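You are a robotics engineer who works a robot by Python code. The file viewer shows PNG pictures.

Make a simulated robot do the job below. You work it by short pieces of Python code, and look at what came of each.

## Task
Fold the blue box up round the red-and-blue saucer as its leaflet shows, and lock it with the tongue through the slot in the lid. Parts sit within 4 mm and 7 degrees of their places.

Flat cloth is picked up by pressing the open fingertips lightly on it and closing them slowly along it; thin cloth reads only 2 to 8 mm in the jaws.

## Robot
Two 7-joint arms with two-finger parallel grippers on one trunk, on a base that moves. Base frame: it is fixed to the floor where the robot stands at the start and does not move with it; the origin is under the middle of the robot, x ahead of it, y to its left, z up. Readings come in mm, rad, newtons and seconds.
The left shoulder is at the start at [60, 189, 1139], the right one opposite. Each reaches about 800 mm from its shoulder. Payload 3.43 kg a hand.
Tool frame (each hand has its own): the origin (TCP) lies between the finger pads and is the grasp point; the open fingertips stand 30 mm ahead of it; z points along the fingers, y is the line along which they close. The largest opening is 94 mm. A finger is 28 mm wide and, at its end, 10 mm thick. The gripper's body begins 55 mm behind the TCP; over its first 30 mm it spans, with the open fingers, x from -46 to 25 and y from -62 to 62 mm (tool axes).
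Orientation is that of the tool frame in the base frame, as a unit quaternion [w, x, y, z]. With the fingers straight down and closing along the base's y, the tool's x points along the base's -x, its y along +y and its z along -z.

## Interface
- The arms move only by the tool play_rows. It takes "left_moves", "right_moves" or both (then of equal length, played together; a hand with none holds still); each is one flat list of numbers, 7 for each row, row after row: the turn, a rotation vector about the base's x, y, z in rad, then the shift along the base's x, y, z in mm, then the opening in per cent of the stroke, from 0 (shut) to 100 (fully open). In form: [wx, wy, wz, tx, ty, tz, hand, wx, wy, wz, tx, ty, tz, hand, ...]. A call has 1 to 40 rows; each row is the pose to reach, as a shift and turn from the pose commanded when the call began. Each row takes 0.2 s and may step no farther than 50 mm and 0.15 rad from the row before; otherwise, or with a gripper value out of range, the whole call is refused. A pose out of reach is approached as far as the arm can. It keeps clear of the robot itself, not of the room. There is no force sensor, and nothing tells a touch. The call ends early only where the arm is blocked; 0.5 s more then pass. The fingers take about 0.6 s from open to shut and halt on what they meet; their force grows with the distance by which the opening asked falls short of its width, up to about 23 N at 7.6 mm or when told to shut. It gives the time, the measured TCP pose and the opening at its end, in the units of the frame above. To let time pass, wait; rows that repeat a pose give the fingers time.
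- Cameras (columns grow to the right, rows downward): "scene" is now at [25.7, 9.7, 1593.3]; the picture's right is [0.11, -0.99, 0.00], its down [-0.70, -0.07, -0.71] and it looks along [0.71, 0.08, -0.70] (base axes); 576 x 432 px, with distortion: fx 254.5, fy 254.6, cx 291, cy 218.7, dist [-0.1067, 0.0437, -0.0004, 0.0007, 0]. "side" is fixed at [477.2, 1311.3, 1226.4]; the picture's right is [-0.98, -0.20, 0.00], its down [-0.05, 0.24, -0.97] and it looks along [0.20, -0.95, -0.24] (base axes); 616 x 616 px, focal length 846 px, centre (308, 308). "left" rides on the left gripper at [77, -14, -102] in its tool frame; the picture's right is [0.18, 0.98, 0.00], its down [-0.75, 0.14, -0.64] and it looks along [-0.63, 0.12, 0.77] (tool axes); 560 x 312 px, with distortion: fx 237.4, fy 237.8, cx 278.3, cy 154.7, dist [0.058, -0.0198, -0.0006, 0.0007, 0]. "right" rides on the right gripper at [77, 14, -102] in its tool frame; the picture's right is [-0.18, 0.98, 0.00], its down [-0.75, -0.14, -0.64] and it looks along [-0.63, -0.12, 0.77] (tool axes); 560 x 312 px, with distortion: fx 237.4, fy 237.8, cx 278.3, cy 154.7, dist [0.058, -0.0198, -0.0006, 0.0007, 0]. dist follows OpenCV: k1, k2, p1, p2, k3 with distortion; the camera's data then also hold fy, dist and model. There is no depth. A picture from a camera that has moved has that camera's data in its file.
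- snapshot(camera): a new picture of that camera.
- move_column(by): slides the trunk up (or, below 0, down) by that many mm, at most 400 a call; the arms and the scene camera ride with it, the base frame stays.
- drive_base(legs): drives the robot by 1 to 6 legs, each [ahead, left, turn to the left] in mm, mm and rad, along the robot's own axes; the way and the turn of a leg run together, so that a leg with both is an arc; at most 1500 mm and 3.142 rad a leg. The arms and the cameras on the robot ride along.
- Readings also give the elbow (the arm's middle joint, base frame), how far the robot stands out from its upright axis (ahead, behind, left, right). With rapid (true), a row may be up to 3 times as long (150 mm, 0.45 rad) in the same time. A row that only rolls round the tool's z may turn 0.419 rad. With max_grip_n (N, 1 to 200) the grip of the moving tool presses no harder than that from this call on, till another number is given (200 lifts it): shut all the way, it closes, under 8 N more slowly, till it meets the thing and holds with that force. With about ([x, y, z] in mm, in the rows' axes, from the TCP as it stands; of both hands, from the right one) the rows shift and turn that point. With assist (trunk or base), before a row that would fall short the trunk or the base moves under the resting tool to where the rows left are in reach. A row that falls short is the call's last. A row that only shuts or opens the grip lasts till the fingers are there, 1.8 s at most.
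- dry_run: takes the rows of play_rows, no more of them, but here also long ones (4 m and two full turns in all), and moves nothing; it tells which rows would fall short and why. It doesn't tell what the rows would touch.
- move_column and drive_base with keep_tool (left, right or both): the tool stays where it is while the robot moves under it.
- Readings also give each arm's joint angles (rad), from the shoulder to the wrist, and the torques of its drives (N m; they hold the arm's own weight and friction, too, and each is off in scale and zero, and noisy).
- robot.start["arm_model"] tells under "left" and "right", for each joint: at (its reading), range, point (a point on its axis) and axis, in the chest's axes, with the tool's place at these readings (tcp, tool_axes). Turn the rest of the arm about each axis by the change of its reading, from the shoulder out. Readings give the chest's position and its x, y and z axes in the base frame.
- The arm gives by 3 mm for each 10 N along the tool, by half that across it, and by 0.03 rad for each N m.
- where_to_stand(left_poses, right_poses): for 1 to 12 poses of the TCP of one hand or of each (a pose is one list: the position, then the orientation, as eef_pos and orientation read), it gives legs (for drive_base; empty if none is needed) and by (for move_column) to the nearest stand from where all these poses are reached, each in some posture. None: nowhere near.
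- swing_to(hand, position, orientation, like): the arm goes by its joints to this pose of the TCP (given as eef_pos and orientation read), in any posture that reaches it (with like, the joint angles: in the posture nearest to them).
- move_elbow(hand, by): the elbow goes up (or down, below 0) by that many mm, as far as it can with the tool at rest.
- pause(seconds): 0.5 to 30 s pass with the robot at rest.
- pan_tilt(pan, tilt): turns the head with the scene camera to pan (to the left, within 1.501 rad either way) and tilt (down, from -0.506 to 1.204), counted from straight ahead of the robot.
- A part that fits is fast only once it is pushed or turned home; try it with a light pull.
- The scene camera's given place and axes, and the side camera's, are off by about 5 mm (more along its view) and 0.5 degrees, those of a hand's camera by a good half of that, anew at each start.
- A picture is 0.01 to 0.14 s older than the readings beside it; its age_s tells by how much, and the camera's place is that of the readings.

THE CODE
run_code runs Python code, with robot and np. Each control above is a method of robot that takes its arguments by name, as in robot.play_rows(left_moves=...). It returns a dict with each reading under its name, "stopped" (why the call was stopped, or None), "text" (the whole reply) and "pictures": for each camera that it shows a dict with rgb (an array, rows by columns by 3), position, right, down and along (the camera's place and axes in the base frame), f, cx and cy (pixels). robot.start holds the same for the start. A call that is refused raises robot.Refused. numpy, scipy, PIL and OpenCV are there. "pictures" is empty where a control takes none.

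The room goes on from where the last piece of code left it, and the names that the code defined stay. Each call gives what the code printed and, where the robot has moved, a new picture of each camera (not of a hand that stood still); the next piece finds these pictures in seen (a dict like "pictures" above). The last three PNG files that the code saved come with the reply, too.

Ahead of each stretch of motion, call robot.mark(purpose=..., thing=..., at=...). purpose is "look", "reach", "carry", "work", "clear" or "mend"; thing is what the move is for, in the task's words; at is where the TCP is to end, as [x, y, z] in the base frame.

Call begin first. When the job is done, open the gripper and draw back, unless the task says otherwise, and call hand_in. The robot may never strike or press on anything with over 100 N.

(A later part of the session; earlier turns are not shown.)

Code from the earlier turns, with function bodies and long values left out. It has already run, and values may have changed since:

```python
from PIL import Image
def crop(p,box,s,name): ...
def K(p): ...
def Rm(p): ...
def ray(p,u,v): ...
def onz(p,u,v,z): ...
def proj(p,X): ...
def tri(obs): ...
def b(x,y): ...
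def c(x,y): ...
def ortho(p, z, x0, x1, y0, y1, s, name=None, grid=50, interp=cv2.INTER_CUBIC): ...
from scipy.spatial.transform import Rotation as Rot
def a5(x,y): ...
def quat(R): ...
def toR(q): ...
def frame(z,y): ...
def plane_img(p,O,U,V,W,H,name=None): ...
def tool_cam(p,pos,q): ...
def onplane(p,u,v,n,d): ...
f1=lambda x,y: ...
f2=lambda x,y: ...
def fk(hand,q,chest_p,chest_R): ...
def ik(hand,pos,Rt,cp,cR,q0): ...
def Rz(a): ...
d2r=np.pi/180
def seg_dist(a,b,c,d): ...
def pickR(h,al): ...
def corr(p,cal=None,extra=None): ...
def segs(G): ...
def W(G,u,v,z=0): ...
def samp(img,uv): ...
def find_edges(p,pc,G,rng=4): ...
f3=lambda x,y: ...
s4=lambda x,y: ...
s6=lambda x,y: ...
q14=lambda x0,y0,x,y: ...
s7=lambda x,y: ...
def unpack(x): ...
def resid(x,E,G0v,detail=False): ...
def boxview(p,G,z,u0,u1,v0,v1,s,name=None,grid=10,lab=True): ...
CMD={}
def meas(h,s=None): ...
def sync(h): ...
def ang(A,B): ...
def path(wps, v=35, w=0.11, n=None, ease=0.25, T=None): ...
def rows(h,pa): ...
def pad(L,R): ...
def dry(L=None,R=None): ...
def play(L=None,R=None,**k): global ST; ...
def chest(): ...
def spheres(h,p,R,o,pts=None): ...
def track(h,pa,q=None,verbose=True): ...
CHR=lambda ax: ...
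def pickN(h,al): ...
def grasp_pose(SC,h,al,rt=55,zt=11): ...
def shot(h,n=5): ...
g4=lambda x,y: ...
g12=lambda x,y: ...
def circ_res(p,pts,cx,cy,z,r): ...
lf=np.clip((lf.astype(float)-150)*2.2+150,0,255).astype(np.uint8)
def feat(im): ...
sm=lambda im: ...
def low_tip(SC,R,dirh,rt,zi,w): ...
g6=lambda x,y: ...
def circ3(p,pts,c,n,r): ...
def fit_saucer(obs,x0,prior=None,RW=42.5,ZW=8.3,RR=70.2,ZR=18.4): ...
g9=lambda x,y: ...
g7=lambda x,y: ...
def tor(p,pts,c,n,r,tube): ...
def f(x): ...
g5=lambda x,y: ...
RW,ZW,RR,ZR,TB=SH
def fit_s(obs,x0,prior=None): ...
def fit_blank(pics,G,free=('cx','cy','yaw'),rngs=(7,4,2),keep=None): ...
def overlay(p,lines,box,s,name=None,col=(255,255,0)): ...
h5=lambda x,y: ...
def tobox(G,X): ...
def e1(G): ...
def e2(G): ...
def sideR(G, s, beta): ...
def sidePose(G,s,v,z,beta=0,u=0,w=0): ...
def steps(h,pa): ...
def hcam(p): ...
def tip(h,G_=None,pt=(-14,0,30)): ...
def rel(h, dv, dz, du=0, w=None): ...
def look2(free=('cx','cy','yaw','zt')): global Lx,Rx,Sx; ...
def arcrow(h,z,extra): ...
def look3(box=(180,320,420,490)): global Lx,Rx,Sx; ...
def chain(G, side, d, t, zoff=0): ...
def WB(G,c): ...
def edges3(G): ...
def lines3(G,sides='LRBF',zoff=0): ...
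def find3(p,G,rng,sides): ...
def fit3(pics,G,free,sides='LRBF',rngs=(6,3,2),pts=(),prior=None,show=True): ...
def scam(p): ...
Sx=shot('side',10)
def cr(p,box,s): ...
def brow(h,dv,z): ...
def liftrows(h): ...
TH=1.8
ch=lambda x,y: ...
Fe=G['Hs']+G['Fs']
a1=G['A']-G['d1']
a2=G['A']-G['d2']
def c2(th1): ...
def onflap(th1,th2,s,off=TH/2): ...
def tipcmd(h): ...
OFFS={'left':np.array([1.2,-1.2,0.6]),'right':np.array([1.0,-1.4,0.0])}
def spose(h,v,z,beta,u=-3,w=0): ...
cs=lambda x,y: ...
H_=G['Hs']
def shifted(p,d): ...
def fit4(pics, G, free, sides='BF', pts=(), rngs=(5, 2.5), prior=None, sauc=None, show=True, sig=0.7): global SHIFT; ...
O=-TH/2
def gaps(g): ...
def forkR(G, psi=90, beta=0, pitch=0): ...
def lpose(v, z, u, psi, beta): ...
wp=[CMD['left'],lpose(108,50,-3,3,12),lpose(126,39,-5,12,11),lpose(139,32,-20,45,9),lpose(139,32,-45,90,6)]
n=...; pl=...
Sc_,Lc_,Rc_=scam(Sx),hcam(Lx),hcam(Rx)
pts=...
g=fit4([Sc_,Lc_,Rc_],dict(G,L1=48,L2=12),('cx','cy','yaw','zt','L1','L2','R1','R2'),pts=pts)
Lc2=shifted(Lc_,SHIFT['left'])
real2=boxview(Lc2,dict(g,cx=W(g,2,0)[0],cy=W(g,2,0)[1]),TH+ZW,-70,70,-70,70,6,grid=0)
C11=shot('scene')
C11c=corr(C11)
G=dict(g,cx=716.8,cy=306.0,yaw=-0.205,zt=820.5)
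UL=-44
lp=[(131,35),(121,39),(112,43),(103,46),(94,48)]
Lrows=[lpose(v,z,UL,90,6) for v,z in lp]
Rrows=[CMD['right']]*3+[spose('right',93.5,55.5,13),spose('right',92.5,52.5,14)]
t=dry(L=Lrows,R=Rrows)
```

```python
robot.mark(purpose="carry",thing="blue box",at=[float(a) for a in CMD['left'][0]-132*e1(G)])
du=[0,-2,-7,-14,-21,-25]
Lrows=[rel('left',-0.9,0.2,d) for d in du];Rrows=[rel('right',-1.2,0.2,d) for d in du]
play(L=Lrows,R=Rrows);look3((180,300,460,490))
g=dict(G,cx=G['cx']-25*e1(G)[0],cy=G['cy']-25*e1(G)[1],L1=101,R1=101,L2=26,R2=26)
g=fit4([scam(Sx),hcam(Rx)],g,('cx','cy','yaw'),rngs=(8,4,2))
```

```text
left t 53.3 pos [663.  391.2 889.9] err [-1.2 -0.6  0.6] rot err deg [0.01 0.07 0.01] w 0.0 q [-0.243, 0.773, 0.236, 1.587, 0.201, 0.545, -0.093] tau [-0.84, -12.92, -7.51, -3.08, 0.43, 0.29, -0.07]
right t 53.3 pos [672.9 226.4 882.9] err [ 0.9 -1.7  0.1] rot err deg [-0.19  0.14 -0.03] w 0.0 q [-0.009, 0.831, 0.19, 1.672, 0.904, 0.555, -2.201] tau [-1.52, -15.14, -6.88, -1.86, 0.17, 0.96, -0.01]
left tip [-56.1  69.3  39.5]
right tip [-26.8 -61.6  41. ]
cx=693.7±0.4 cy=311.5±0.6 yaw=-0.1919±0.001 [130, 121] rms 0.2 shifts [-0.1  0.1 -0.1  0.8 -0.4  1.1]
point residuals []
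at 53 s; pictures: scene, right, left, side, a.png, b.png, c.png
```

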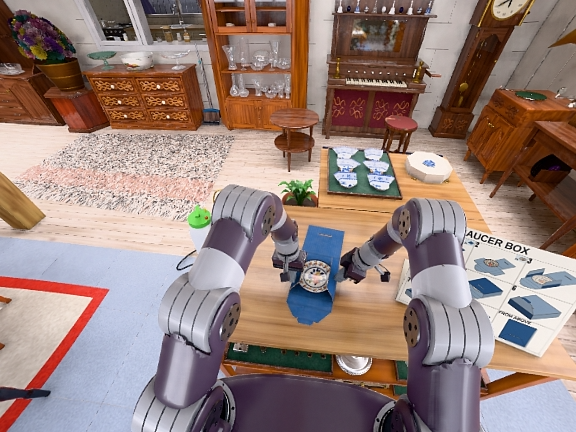

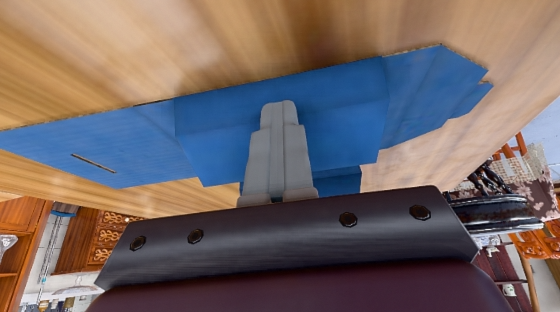

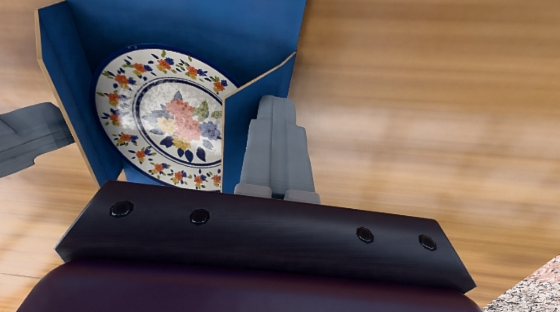

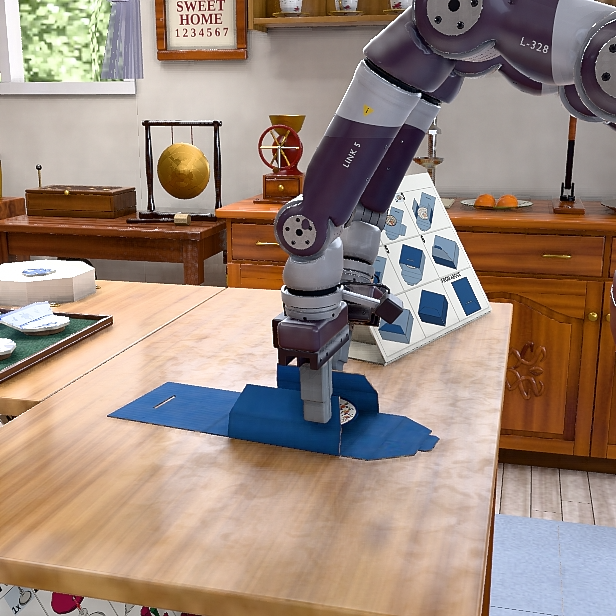

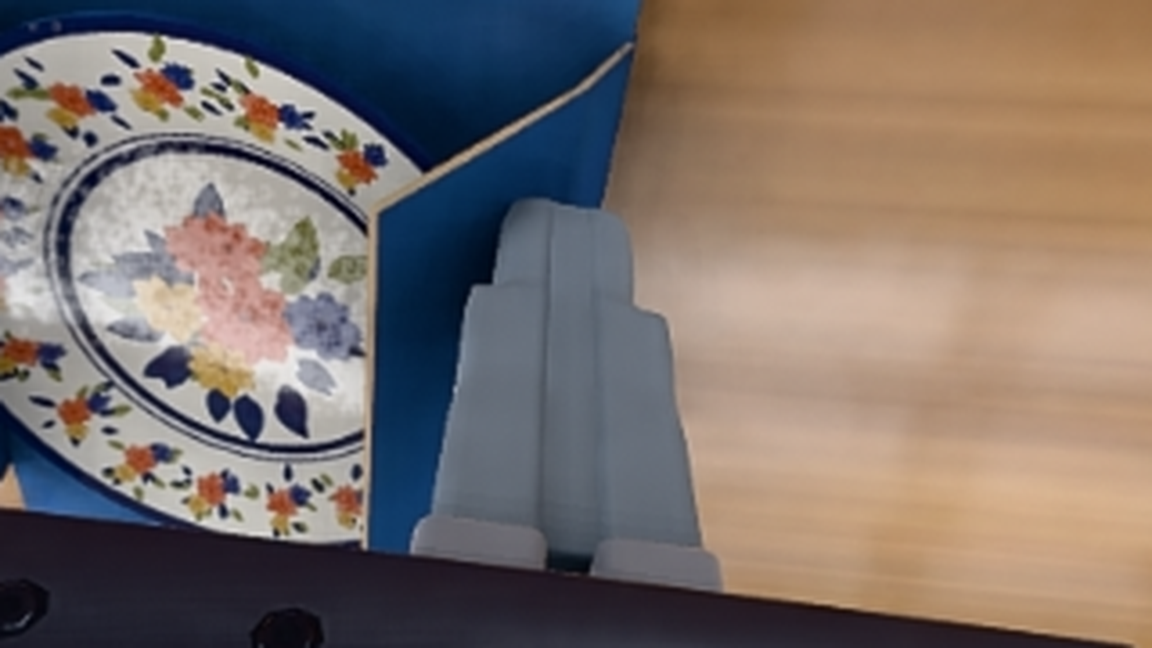

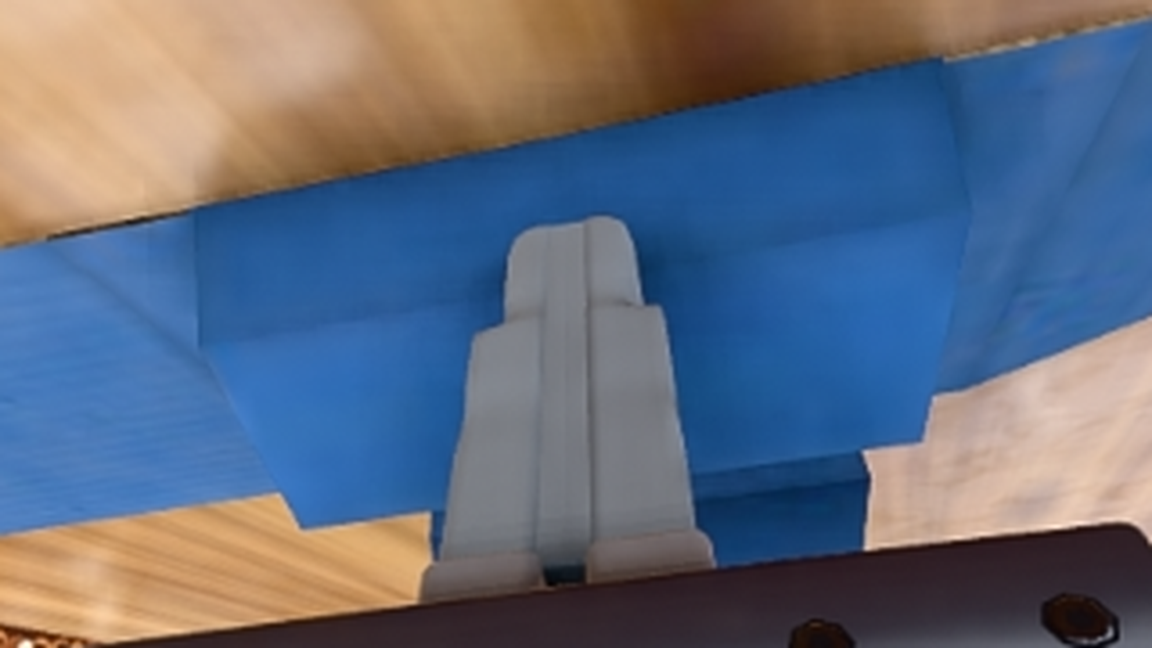

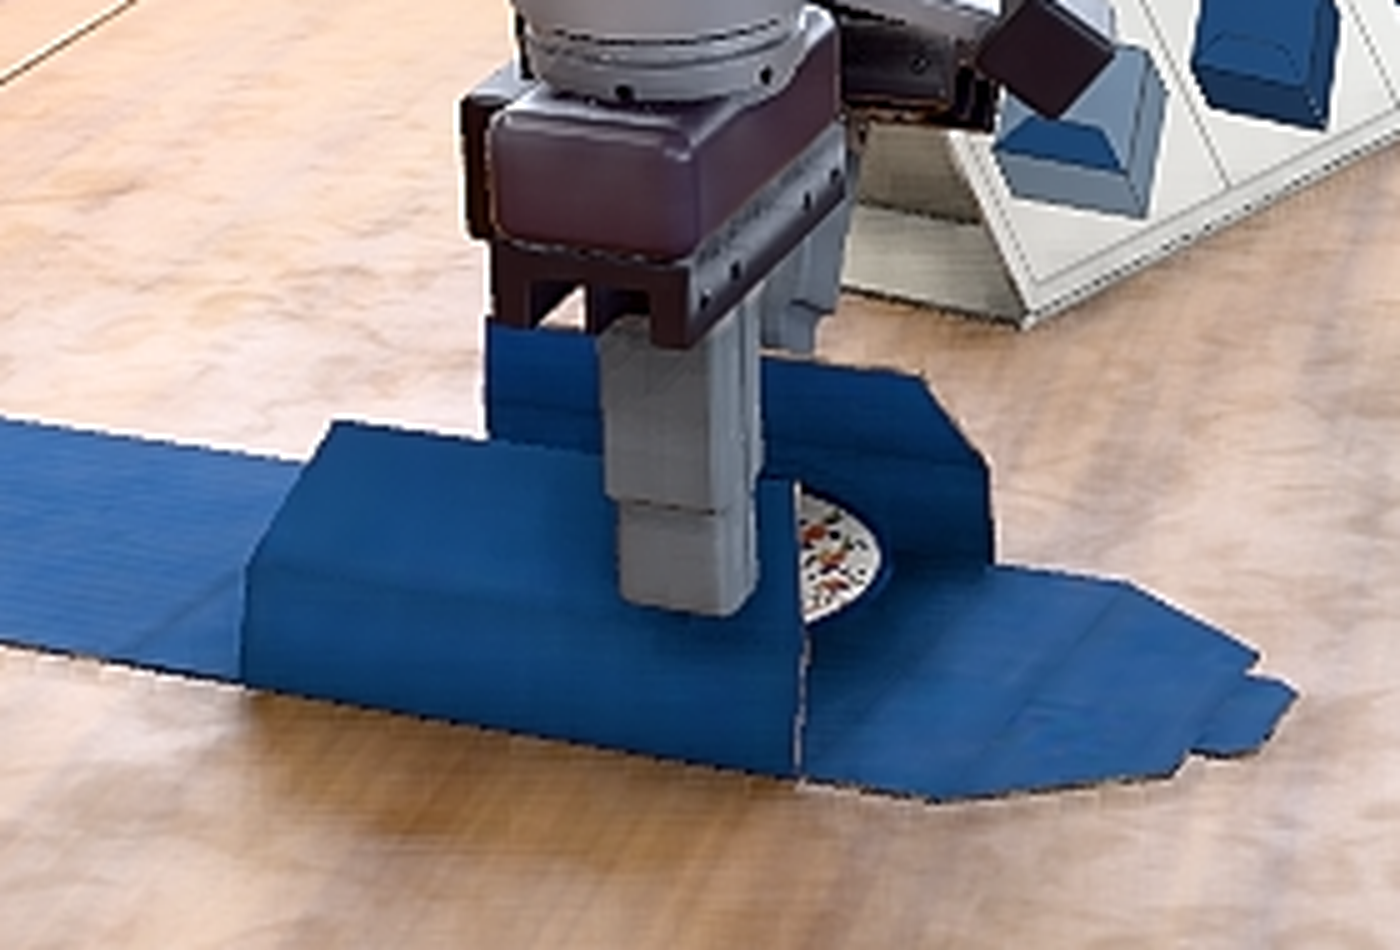

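```python
G=dict(g)
Lrows=path([CMD['left'],rel('left',-0.2,0,-107)],n=10);Rrows=path([CMD['right'],rel('right',-0.2,0,-107)],n=10)
t=dry(L=Lrows,R=Rrows);print(t)
if 'every row' in t:
    play(L=Lrows,R=Rrows);look3((260,300,540,500))
    g=dict(G,cx=G['cx']-105*e1(G)[0],cy=G['cy']-105*e1(G)[1])
    g=fit4([scam(Sx),hcam(Rx)],g,('cx','cy','yaw'),rngs=(10,6,3,2))
    for h in('left','right'):print(tip(h,g).round(1))
```

```text
every row is in reach
left t 55.6 pos [558.3 411.1 890.3] err [-0.8 -0.9  1. ] rot err deg [-0.   -0.15  0.15] w 0.0 q [-0.271, 0.48, 0.473, 1.92, 0.394, 0.274, -0.272] tau [-0.12, -9.44, -6.13, -1.33, -0.04, 0.46, -0.08]
right t 55.6 pos [564.7 245.7 883.2] err [-2.3 -3.   0.4] rot err deg [-0.21  0.02 -0.23] w 0.0 q [-0.059, 0.538, 0.49, 1.951, 1.443, 0.428, -2.752] tau [-0.22, -11.72, -6.46, -1.25, -0.02, 0.73, 0.03]
left tip [-137.9   68.7   40. ]
right tip [-113.7  -63.9   41.3]
cx=591.0±0.5 cy=331.7±0.6 yaw=-0.1743±0.001 [132, 110] rms 0.28 shifts [-0.1  0.1 -0.   2.4 -0.4  0.9]
point residuals []
[-32.  69.  40.]
[-10.1 -64.   41.3]
at 56 s; pictures: scene, right, left, side, a.png, b.png, c.png
```

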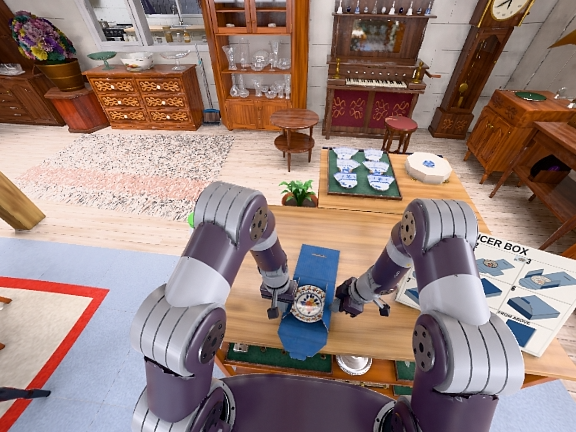

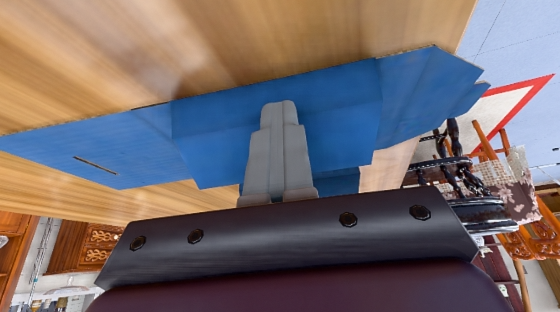

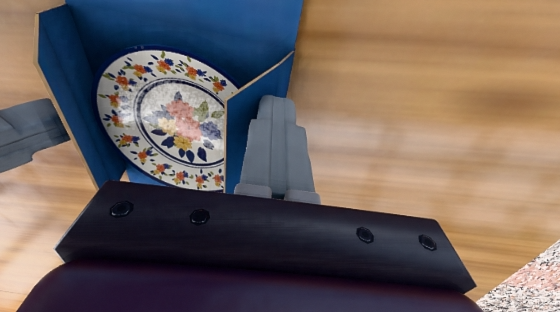

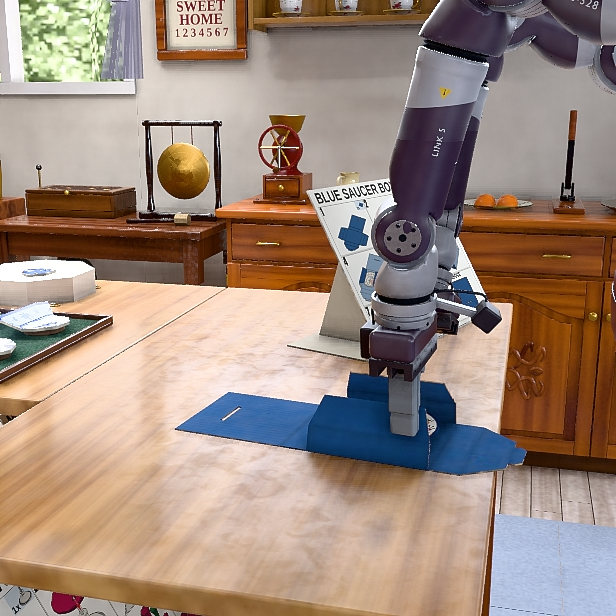

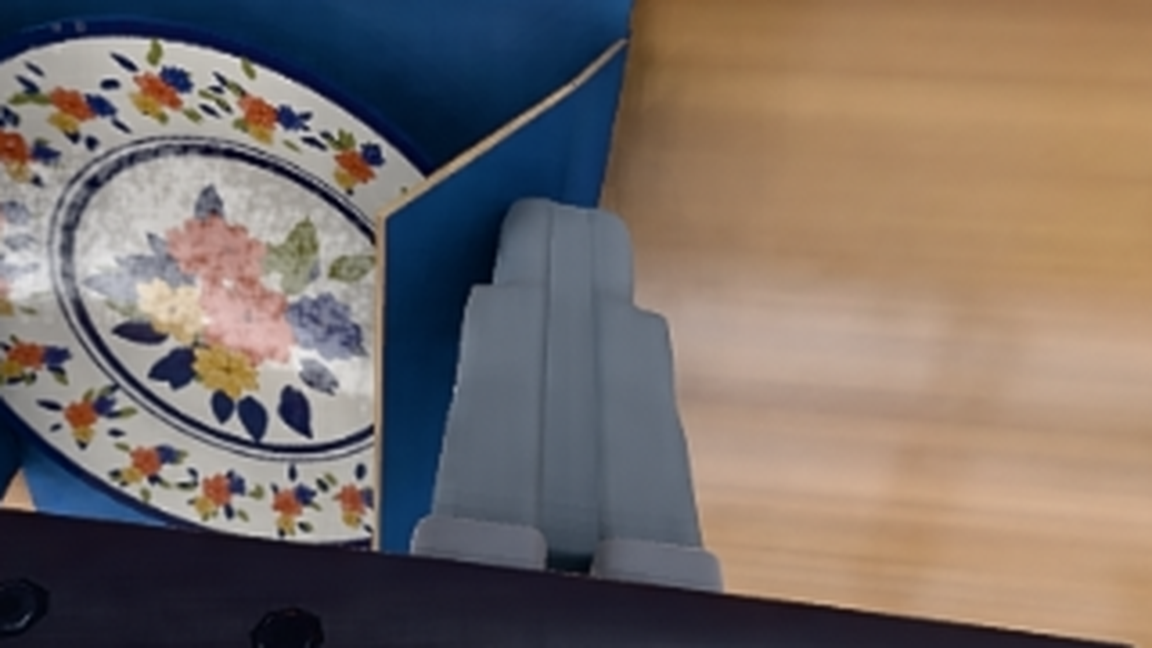

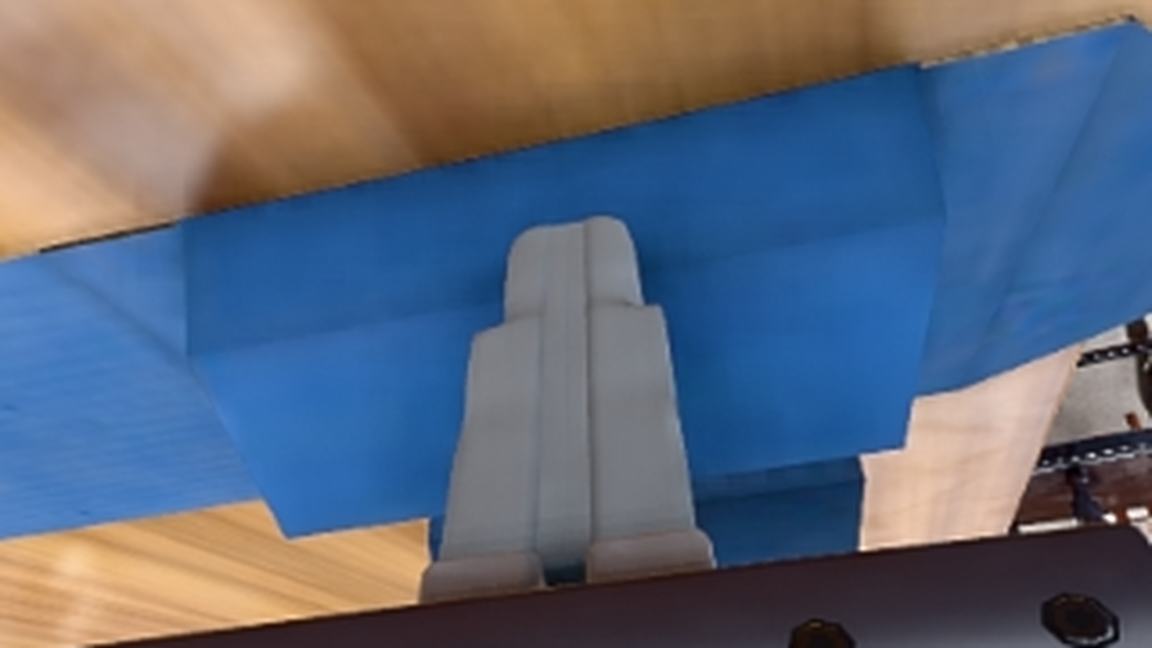

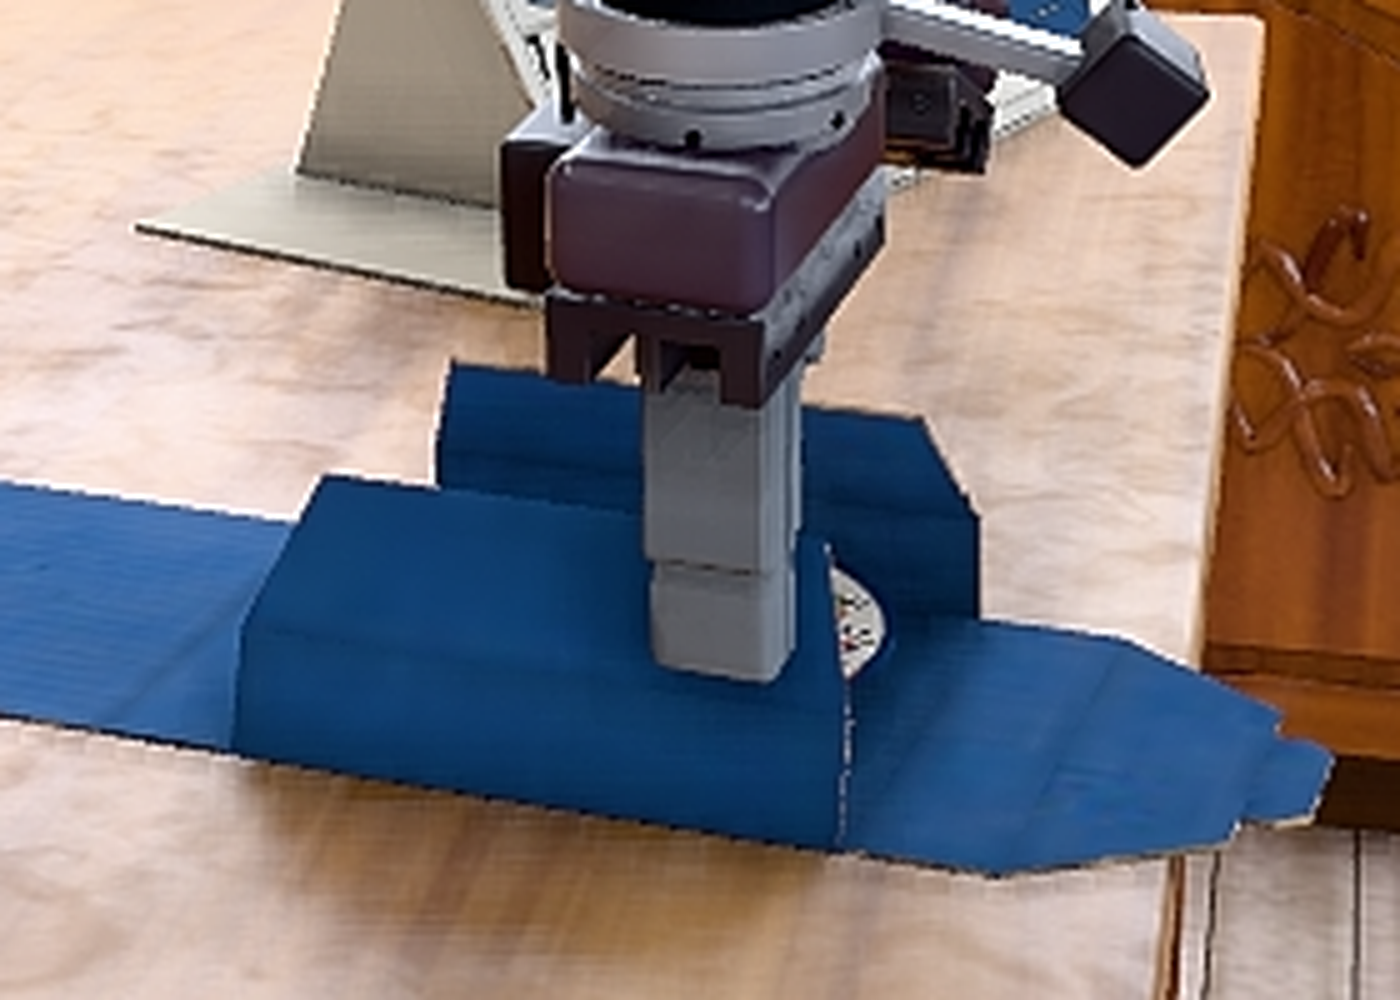

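```python
G=dict(g)
def tipc(h,pt):
    p,R,_=CMD[h]; return tobox(G,p+R@np.array(pt,float))
print(tipc('left',(0,-8.5,30)).round(1),tipc('right',(-14,0,30)).round(1))
OFFS['left']=np.array([0,-0.7,0.6]);OFFS['right']=np.array([0,-2.0,0.3])
UL=tipc('left',(0,0,30))[0];UR=tipc('right',(-14,0,30))[0]
Lrows=[];Rrows=[]
for f,(t2,sl,sr) in zip(np.linspace(0.12,1,9),[(29,13,13),(35,15,14),(42,17.5,15),(49,20,16),(56,23,16.5),(63,26,17),(70,29,17),(75,32,17),(78.5,34,17)]):
    e=onflap(101,t2,sl); ph=(101+t2-90)*d2r; rd=max(0,3*(np.cos(ph)+np.sin(ph)-1))
    Lrows.append(lpose(e[0]-rd*np.cos(ph),e[1]-rd*np.sin(ph),UL,90,6*(1-f)))
    e=onflap(101,t2+8*f**2,sr); Rrows.append(spose('right',e[0],e[1],25+10*f,UR))
res=track('right',Rrows);print(steps('left',Lrows),steps('right',Rrows))
def fpose(vc,z,u,w,pitch=0):
    # left hand as a fork: robot-side corners of the tips at (u,z), centred on vc
    R=forkR(G,90,0,pitch);o=OFFS['left'];return (W(G,u,vc-o[1],z-o[2])-R@np.array([14,0,30.]),R,w)
print(tobox(G,Lrows[-1][0]+Lrows[-1][1]@[0,0,30]).round(1))
vL=tobox(G,Lrows[-1][0]+Lrows[-1][1]@[0,0,30])[1]+OFFS['left'][1]
Lop=[fpose(vL+(38-vL)*f-38*f,31.6,UL-14,76*f) for f in np.linspace(0.125,1,8)]
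print(dry(L=Lrows+Lop,R=Rrows))
```

```text
[-45.7  62.   39.8] [ -8.5 -60.5  41. ]
0 [-0.06  0.56  0.48  1.93  1.41  0.45 -2.76] err 0.0 leaf 148 (0)
1 [-0.05  0.56  0.49  1.93  1.43  0.47 -2.78] err 0.0 leaf 147 (0)
2 [-0.04  0.56  0.51  1.92  1.45  0.49 -2.81] err 0.0 leaf 145 (0)
3 [-0.04  0.57  0.52  1.9   1.47  0.51 -2.83] err 0.0 leaf 143 (0)
4 [-0.03  0.57  0.53  1.89  1.49  0.53 -2.86] err 0.0 leaf 141 (0)
5 [-0.02  0.58  0.55  1.88  1.5   0.55 -2.88] err 0.0 leaf 138 (0)
6 [-0.01  0.59  0.56  1.87  1.52  0.57 -2.91] err 0.0 leaf 135 (0)
7 [-0.    0.6   0.57  1.85  1.53  0.59 -2.93] err 0.0 leaf 132 (0)
8 [ 0.01  0.61  0.58  1.84  1.54  0.61 -2.95] err 0.0 leaf 130 (0)
8 [ 0.01  0.61  0.58  1.84  1.54  0.61 -2.95] err 0.0 leaf 130 (0)
min leaf 130 max err 0.0
(np.float64(4.561009460203077), np.float64(0.03321009164132822)) (np.float64(2.9470727251356417), np.float64(0.03719708983522126))
[-45.5  44.1  31. ]
every row is in reach
at 56 s; pictures: scene, side
```

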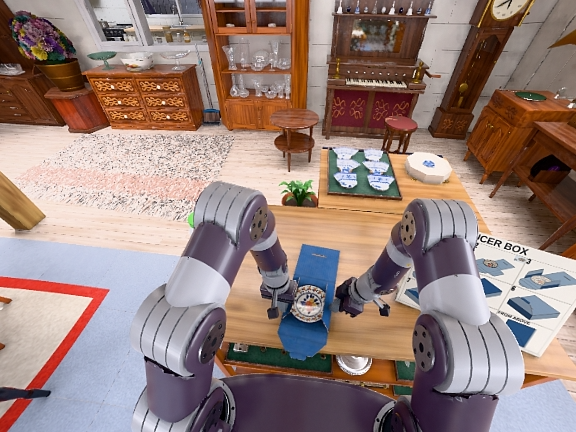

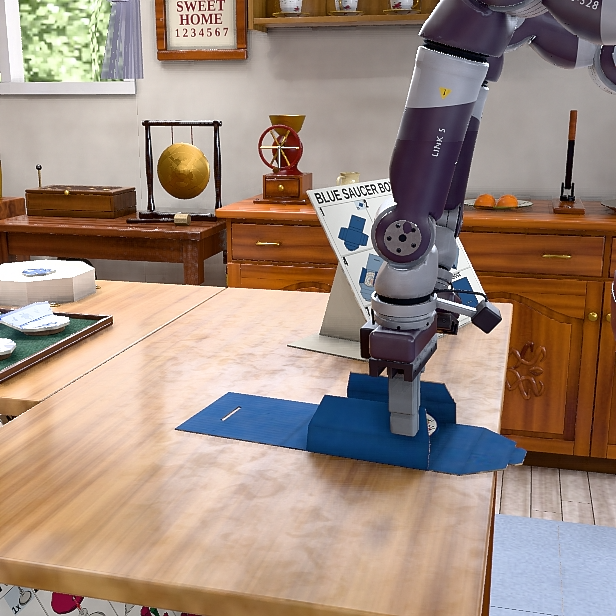

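```python
Rrows=[]
for f,(t2,sr) in zip(np.linspace(0.12,1,9),[(29,13),(35,14),(42,15),(49,16),(56,16.5),(63,17),(70,17),(75,17),(78.5,17)]):
    e=onflap(101,t2+8*f**2,sr); Rrows.append(spose('right',e[0],e[1],25+7*f,UR))
robot.mark(purpose="work",thing="blue box side flaps",at=[float(a) for a in Lrows[-1][0]])
play(L=Lrows,R=Rrows)
def look4(box=(280,330,540,500)):
    global Lx,Rx,Sx
    Lx=shot('left');Rx=shot('right');Sx=shot('side')
    crop(Lx,(0,0,420,220),3,'a.png');crop(Rx,(70,0,490,220),3,'b.png');crop(Sx,box,5,'c.png')
look4();print(tip('left',G,(0,0,30)).round(1),tip('right').round(1))
```

```text
left t 57.7 pos [554.2 382.4 882.6] err [ 0.3 -0.6  1.1] rot err deg [0.12 0.1  0.11] w 0.0 q [-0.422, 0.572, 0.38, 1.923, -0.007, 0.267, 0.298] tau [-0.44, -11.09, -7.06, -2.81, 0.22, 0.05, -0.08]
right t 57.7 pos [568.8 255.9 875.9] err [-0.4 -0.8  8.6] rot err deg [ 0.87 -0.21  0.16] w 0.0 q [-0.009, 0.574, 0.559, 1.871, 1.497, 0.569, -2.89] tau [0.88, -4.51, -0.84, 0.44, -0.3, -2.54, -0.07]
[-45.1  43.6  32.1] [ -8.8 -50.5  37.8]
at 58 s; pictures: scene, right, left, side, a.png, b.png, c.png
```

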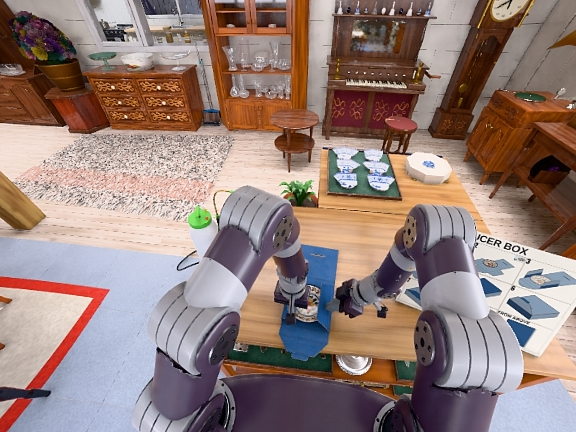

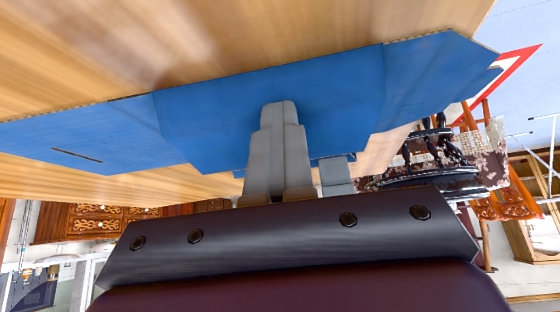

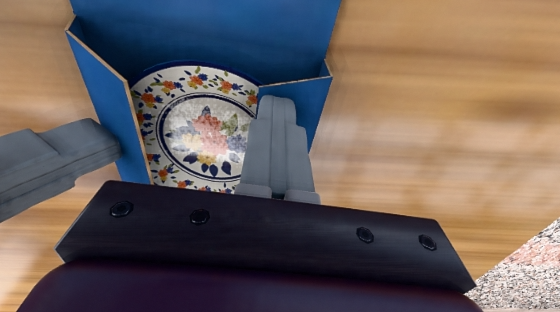

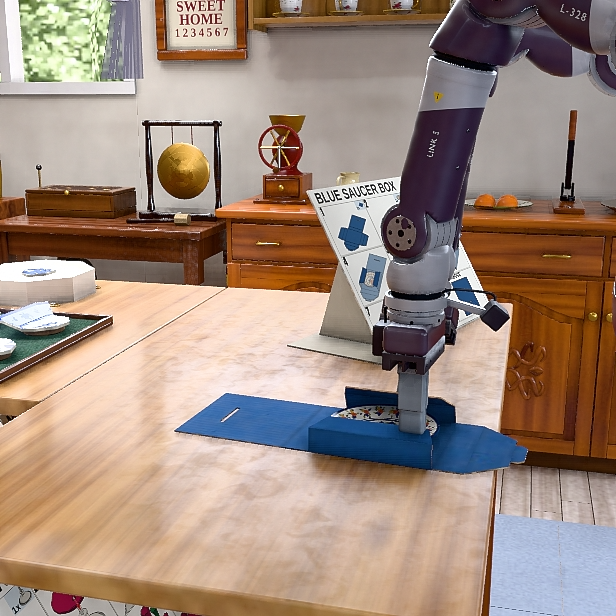

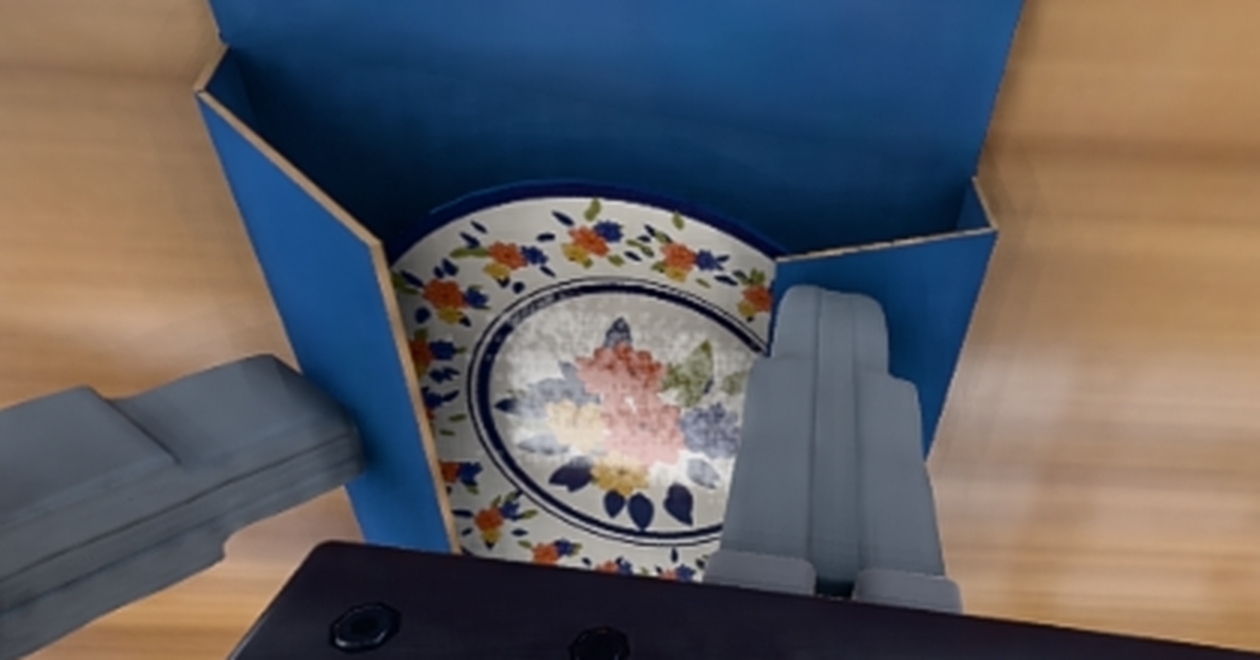

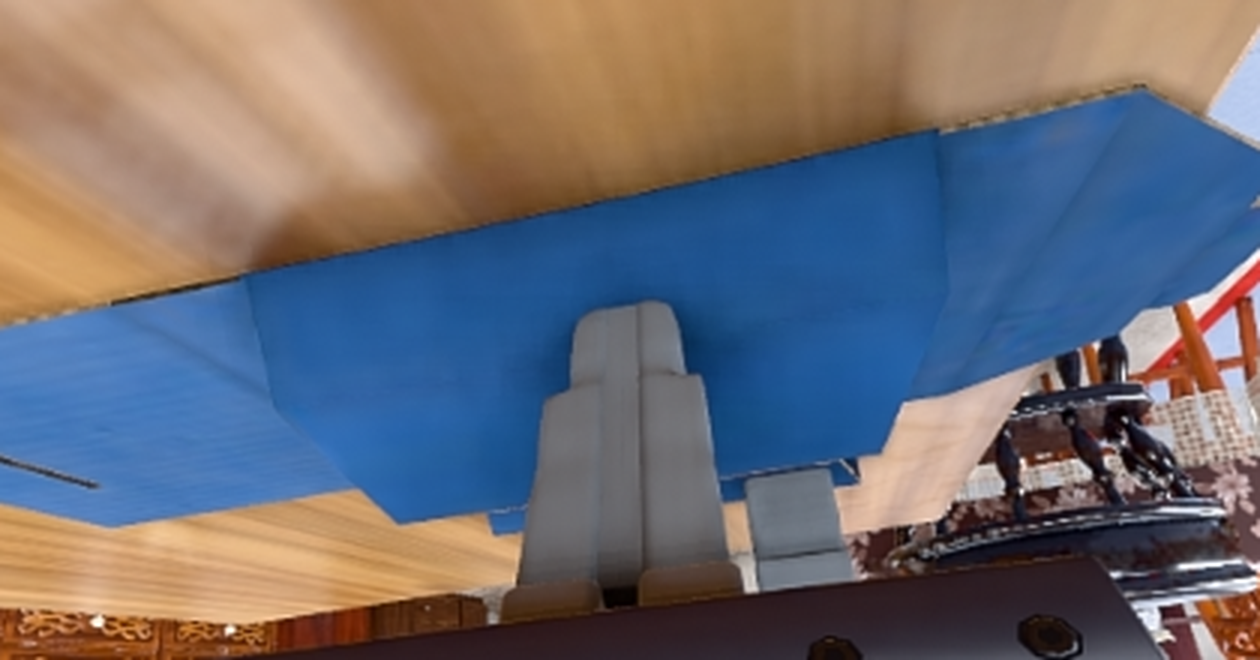

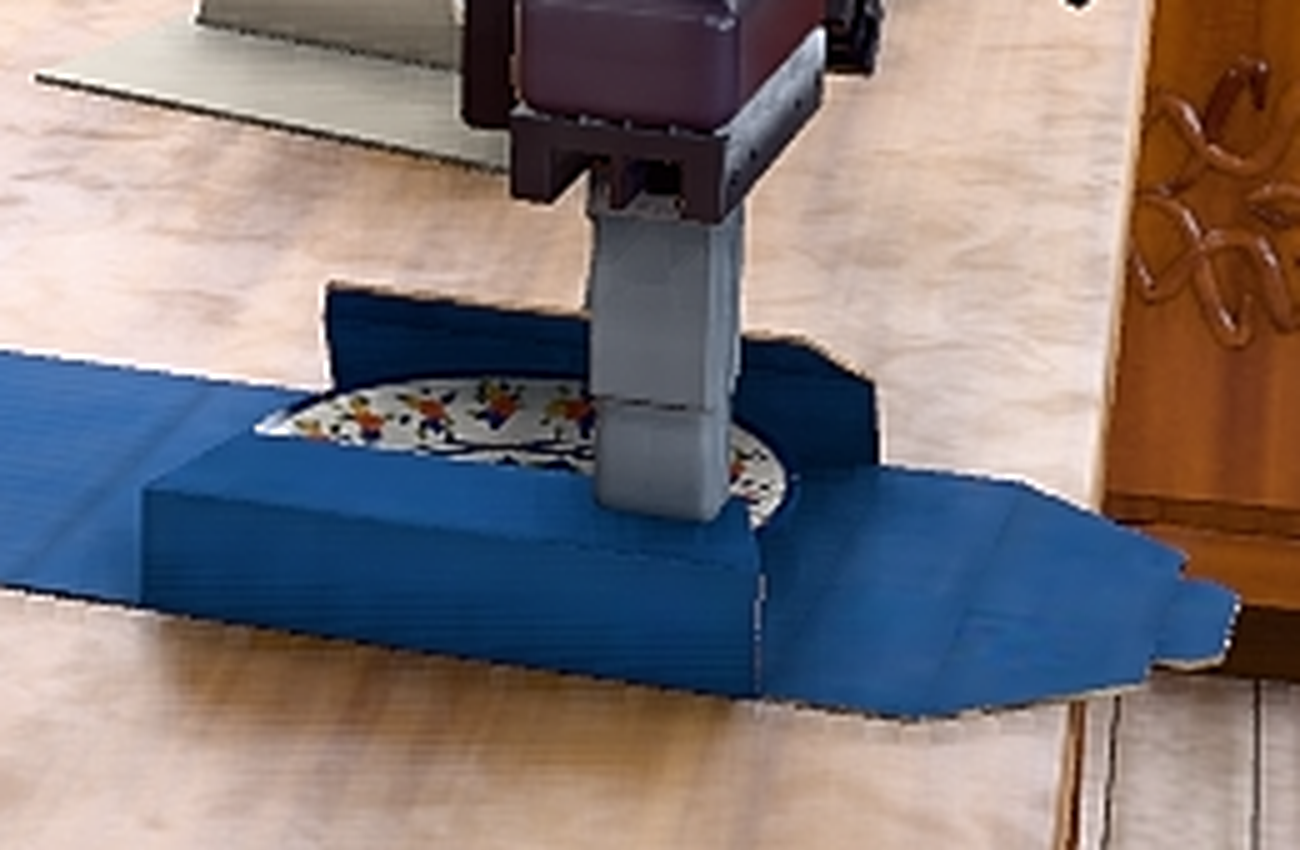

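```python
robot.mark(purpose="mend",thing="blue box side flaps",at=[float(a) for a in CMD['right'][0]+[0,0,8]])
play(R=[rel('right',0.5,4),rel('right',1.0,8.3)])
look4();print(tip('left',G,(0,0,30)).round(1),tip('right').round(1))
```

```text
right t 58.4 pos [567.7 253.6 875.2] err [-1.3 -2.1 -0.4] rot err deg [0.08 0.22 0.09] w 0.0 q [-0.01, 0.569, 0.555, 1.878, 1.485, 0.559, -2.875] tau [0.0, -12.13, -5.96, -1.34, 0.06, 0.17, 0.02]
[-44.9  43.8  31.2] [ -9.5 -53.2  36.7]
at 59 s; pictures: scene, side, a.png, b.png, c.png
```

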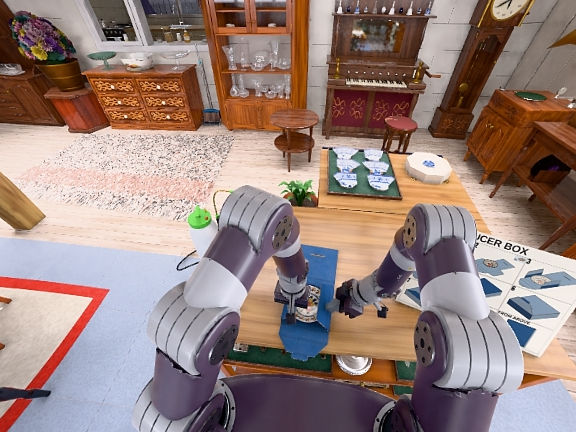

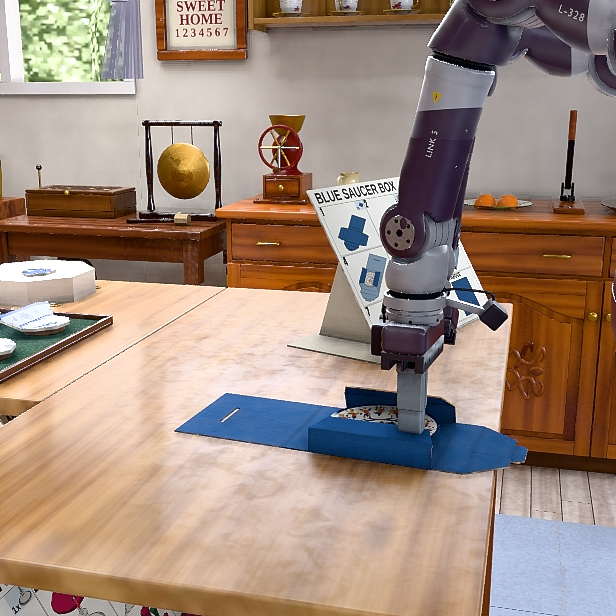

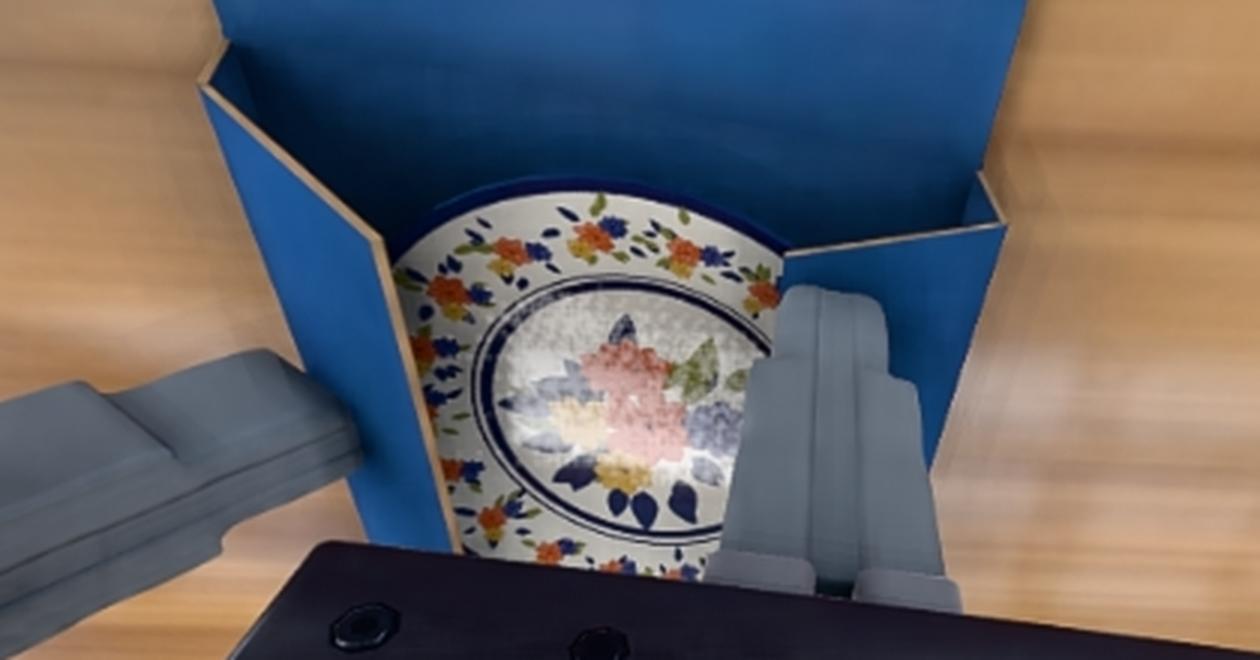

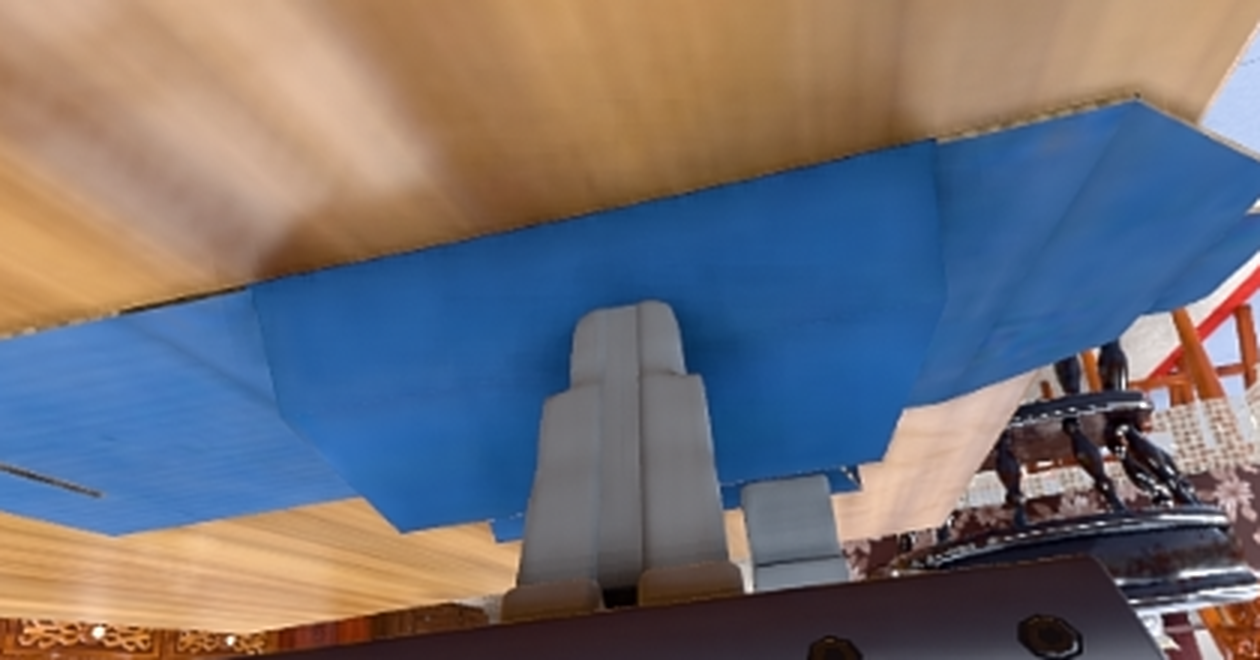

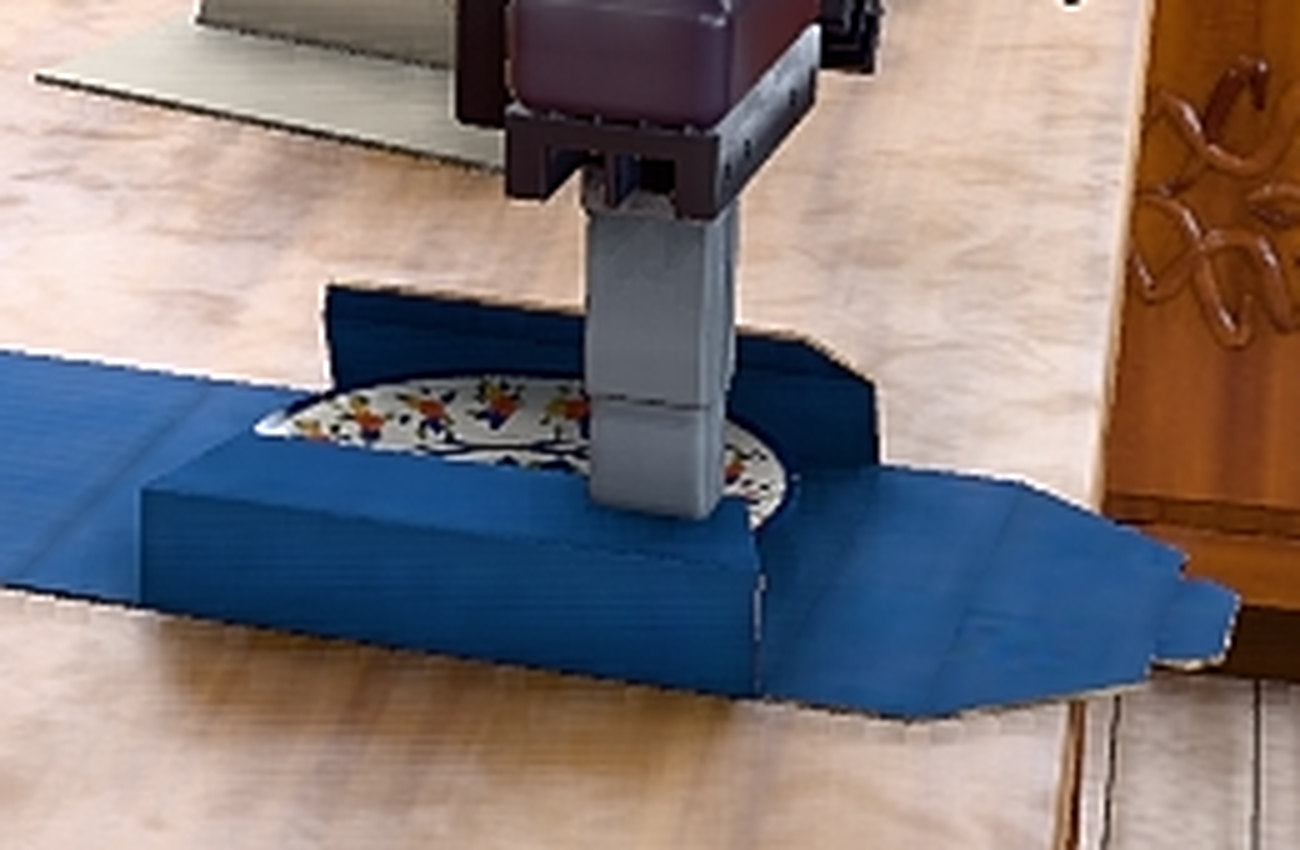

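```python
cl=lambda x,y:(x/3-.5,y/3-.5); crr=lambda x,y:(70+x/3-.5,y/3-.5); cs=lambda x,y:(280+x/5-.5,330+y/5-.5)
Sc_,Lc_,Rc_=scam(Sx),hcam(Lx),hcam(Rx); a0=G['A']-G['d0']
pts=[(Sc_,'L',(Fe,a2,O),cs(254,433)),(Sc_,'L',(Fe,-a2,O),cs(748,503)),(Sc_,'L',(H_,a1,O),cs(141,490)),(Sc_,'L',(H_,-a1,O),cs(760,571)),
(Sc_,'R',(Fe,a2),cs(328,286)),(Sc_,'R',(Fe,-a2),cs(803,339)),(Sc_,'R',(H_,-a1),cs(874,382)),
(Lc_,'L',(Fe,-a2),cl(784,255)),(Lc_,'L',(H_,-a1),cl(1004,223)),(Lc_,'L',(0.01,-a0),cl(980,172)),(Lc_,'R',(Fe,-a2),cl(377,239)),(Lc_,'R',(H_,-a1),cl(202,82)),(Lc_,'R',(0.01,-a0),cl(228,41)),
(Rc_,'R',(Fe,a2,O),crr(400,532)),(Rc_,'R',(Fe,-a2,O),crr(885,460))]
rimL=[cl(*a) for a in [(400,245),(450,204),(520,181),(580,175),(660,185),(730,210),(780,243)]]
rimS=[cs(*a) for a in [(300,398),(400,377),(500,373),(570,378),(770,440),(797,485),(770,522)]]
g=fit4([Sc_,Lc_,Rc_],dict(G,L1=97,L2=83,R1=101,R2=48),('cx','cy','yaw','zt','L1','L2','R1','R2'),pts=pts,sauc=[(Lc_,rimL),(Sc_,rimS)])
for k in'LR':print(np.round(chain(g,k,Fe,0,O),1),np.round(chain(g,k,H_,0,O),1))
print(tip('left',g,(0,0,30)).round(1),tip('right',g).round(1),tipc('left',(0,0,30)).round(1))
```

```text
cx=589.8±0.3 cy=331.2±0.5 yaw=-0.1471±0.001 zt=820.3±0.3 L1=89.6±0.6 L2=91.2±0.9 R1=113.3±0.7 R2=35.0±1.1 su=1.6±0.3 sv=5.9±0.6 [132, 4, 106] rms 0.44 shifts [-0.2  0.1 -0.2  0.3 -0.3  0.7  1.6 -0.4  0.8]
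point residuals [(-1.3, 0.3), (-0.8, -0.6), (0.3, -0.2), (-0.6, 0.5), (0.2, -0.8), (0.1, -0.1), (0.1, -0.5), (-0.3, -0.3), (0.0, 0.9), (-0.2, -0.8), (0.7, 0.3), (-0.6, 0.8), (-0.1, -1.9), (3.2, 0.7), (-0.8, 0.7)]
[ 0.  34.9 31.3] [ 0.  75.7 31. ]
[  0.  -29.2  50.3] [  0.  -63.6  28.9]
[-42.5  45.7  31.4] [ -9.8 -52.2  36.9] [-45.5  44.1  31. ]
at 59 s; pictures: none, as the robot has not moved
```

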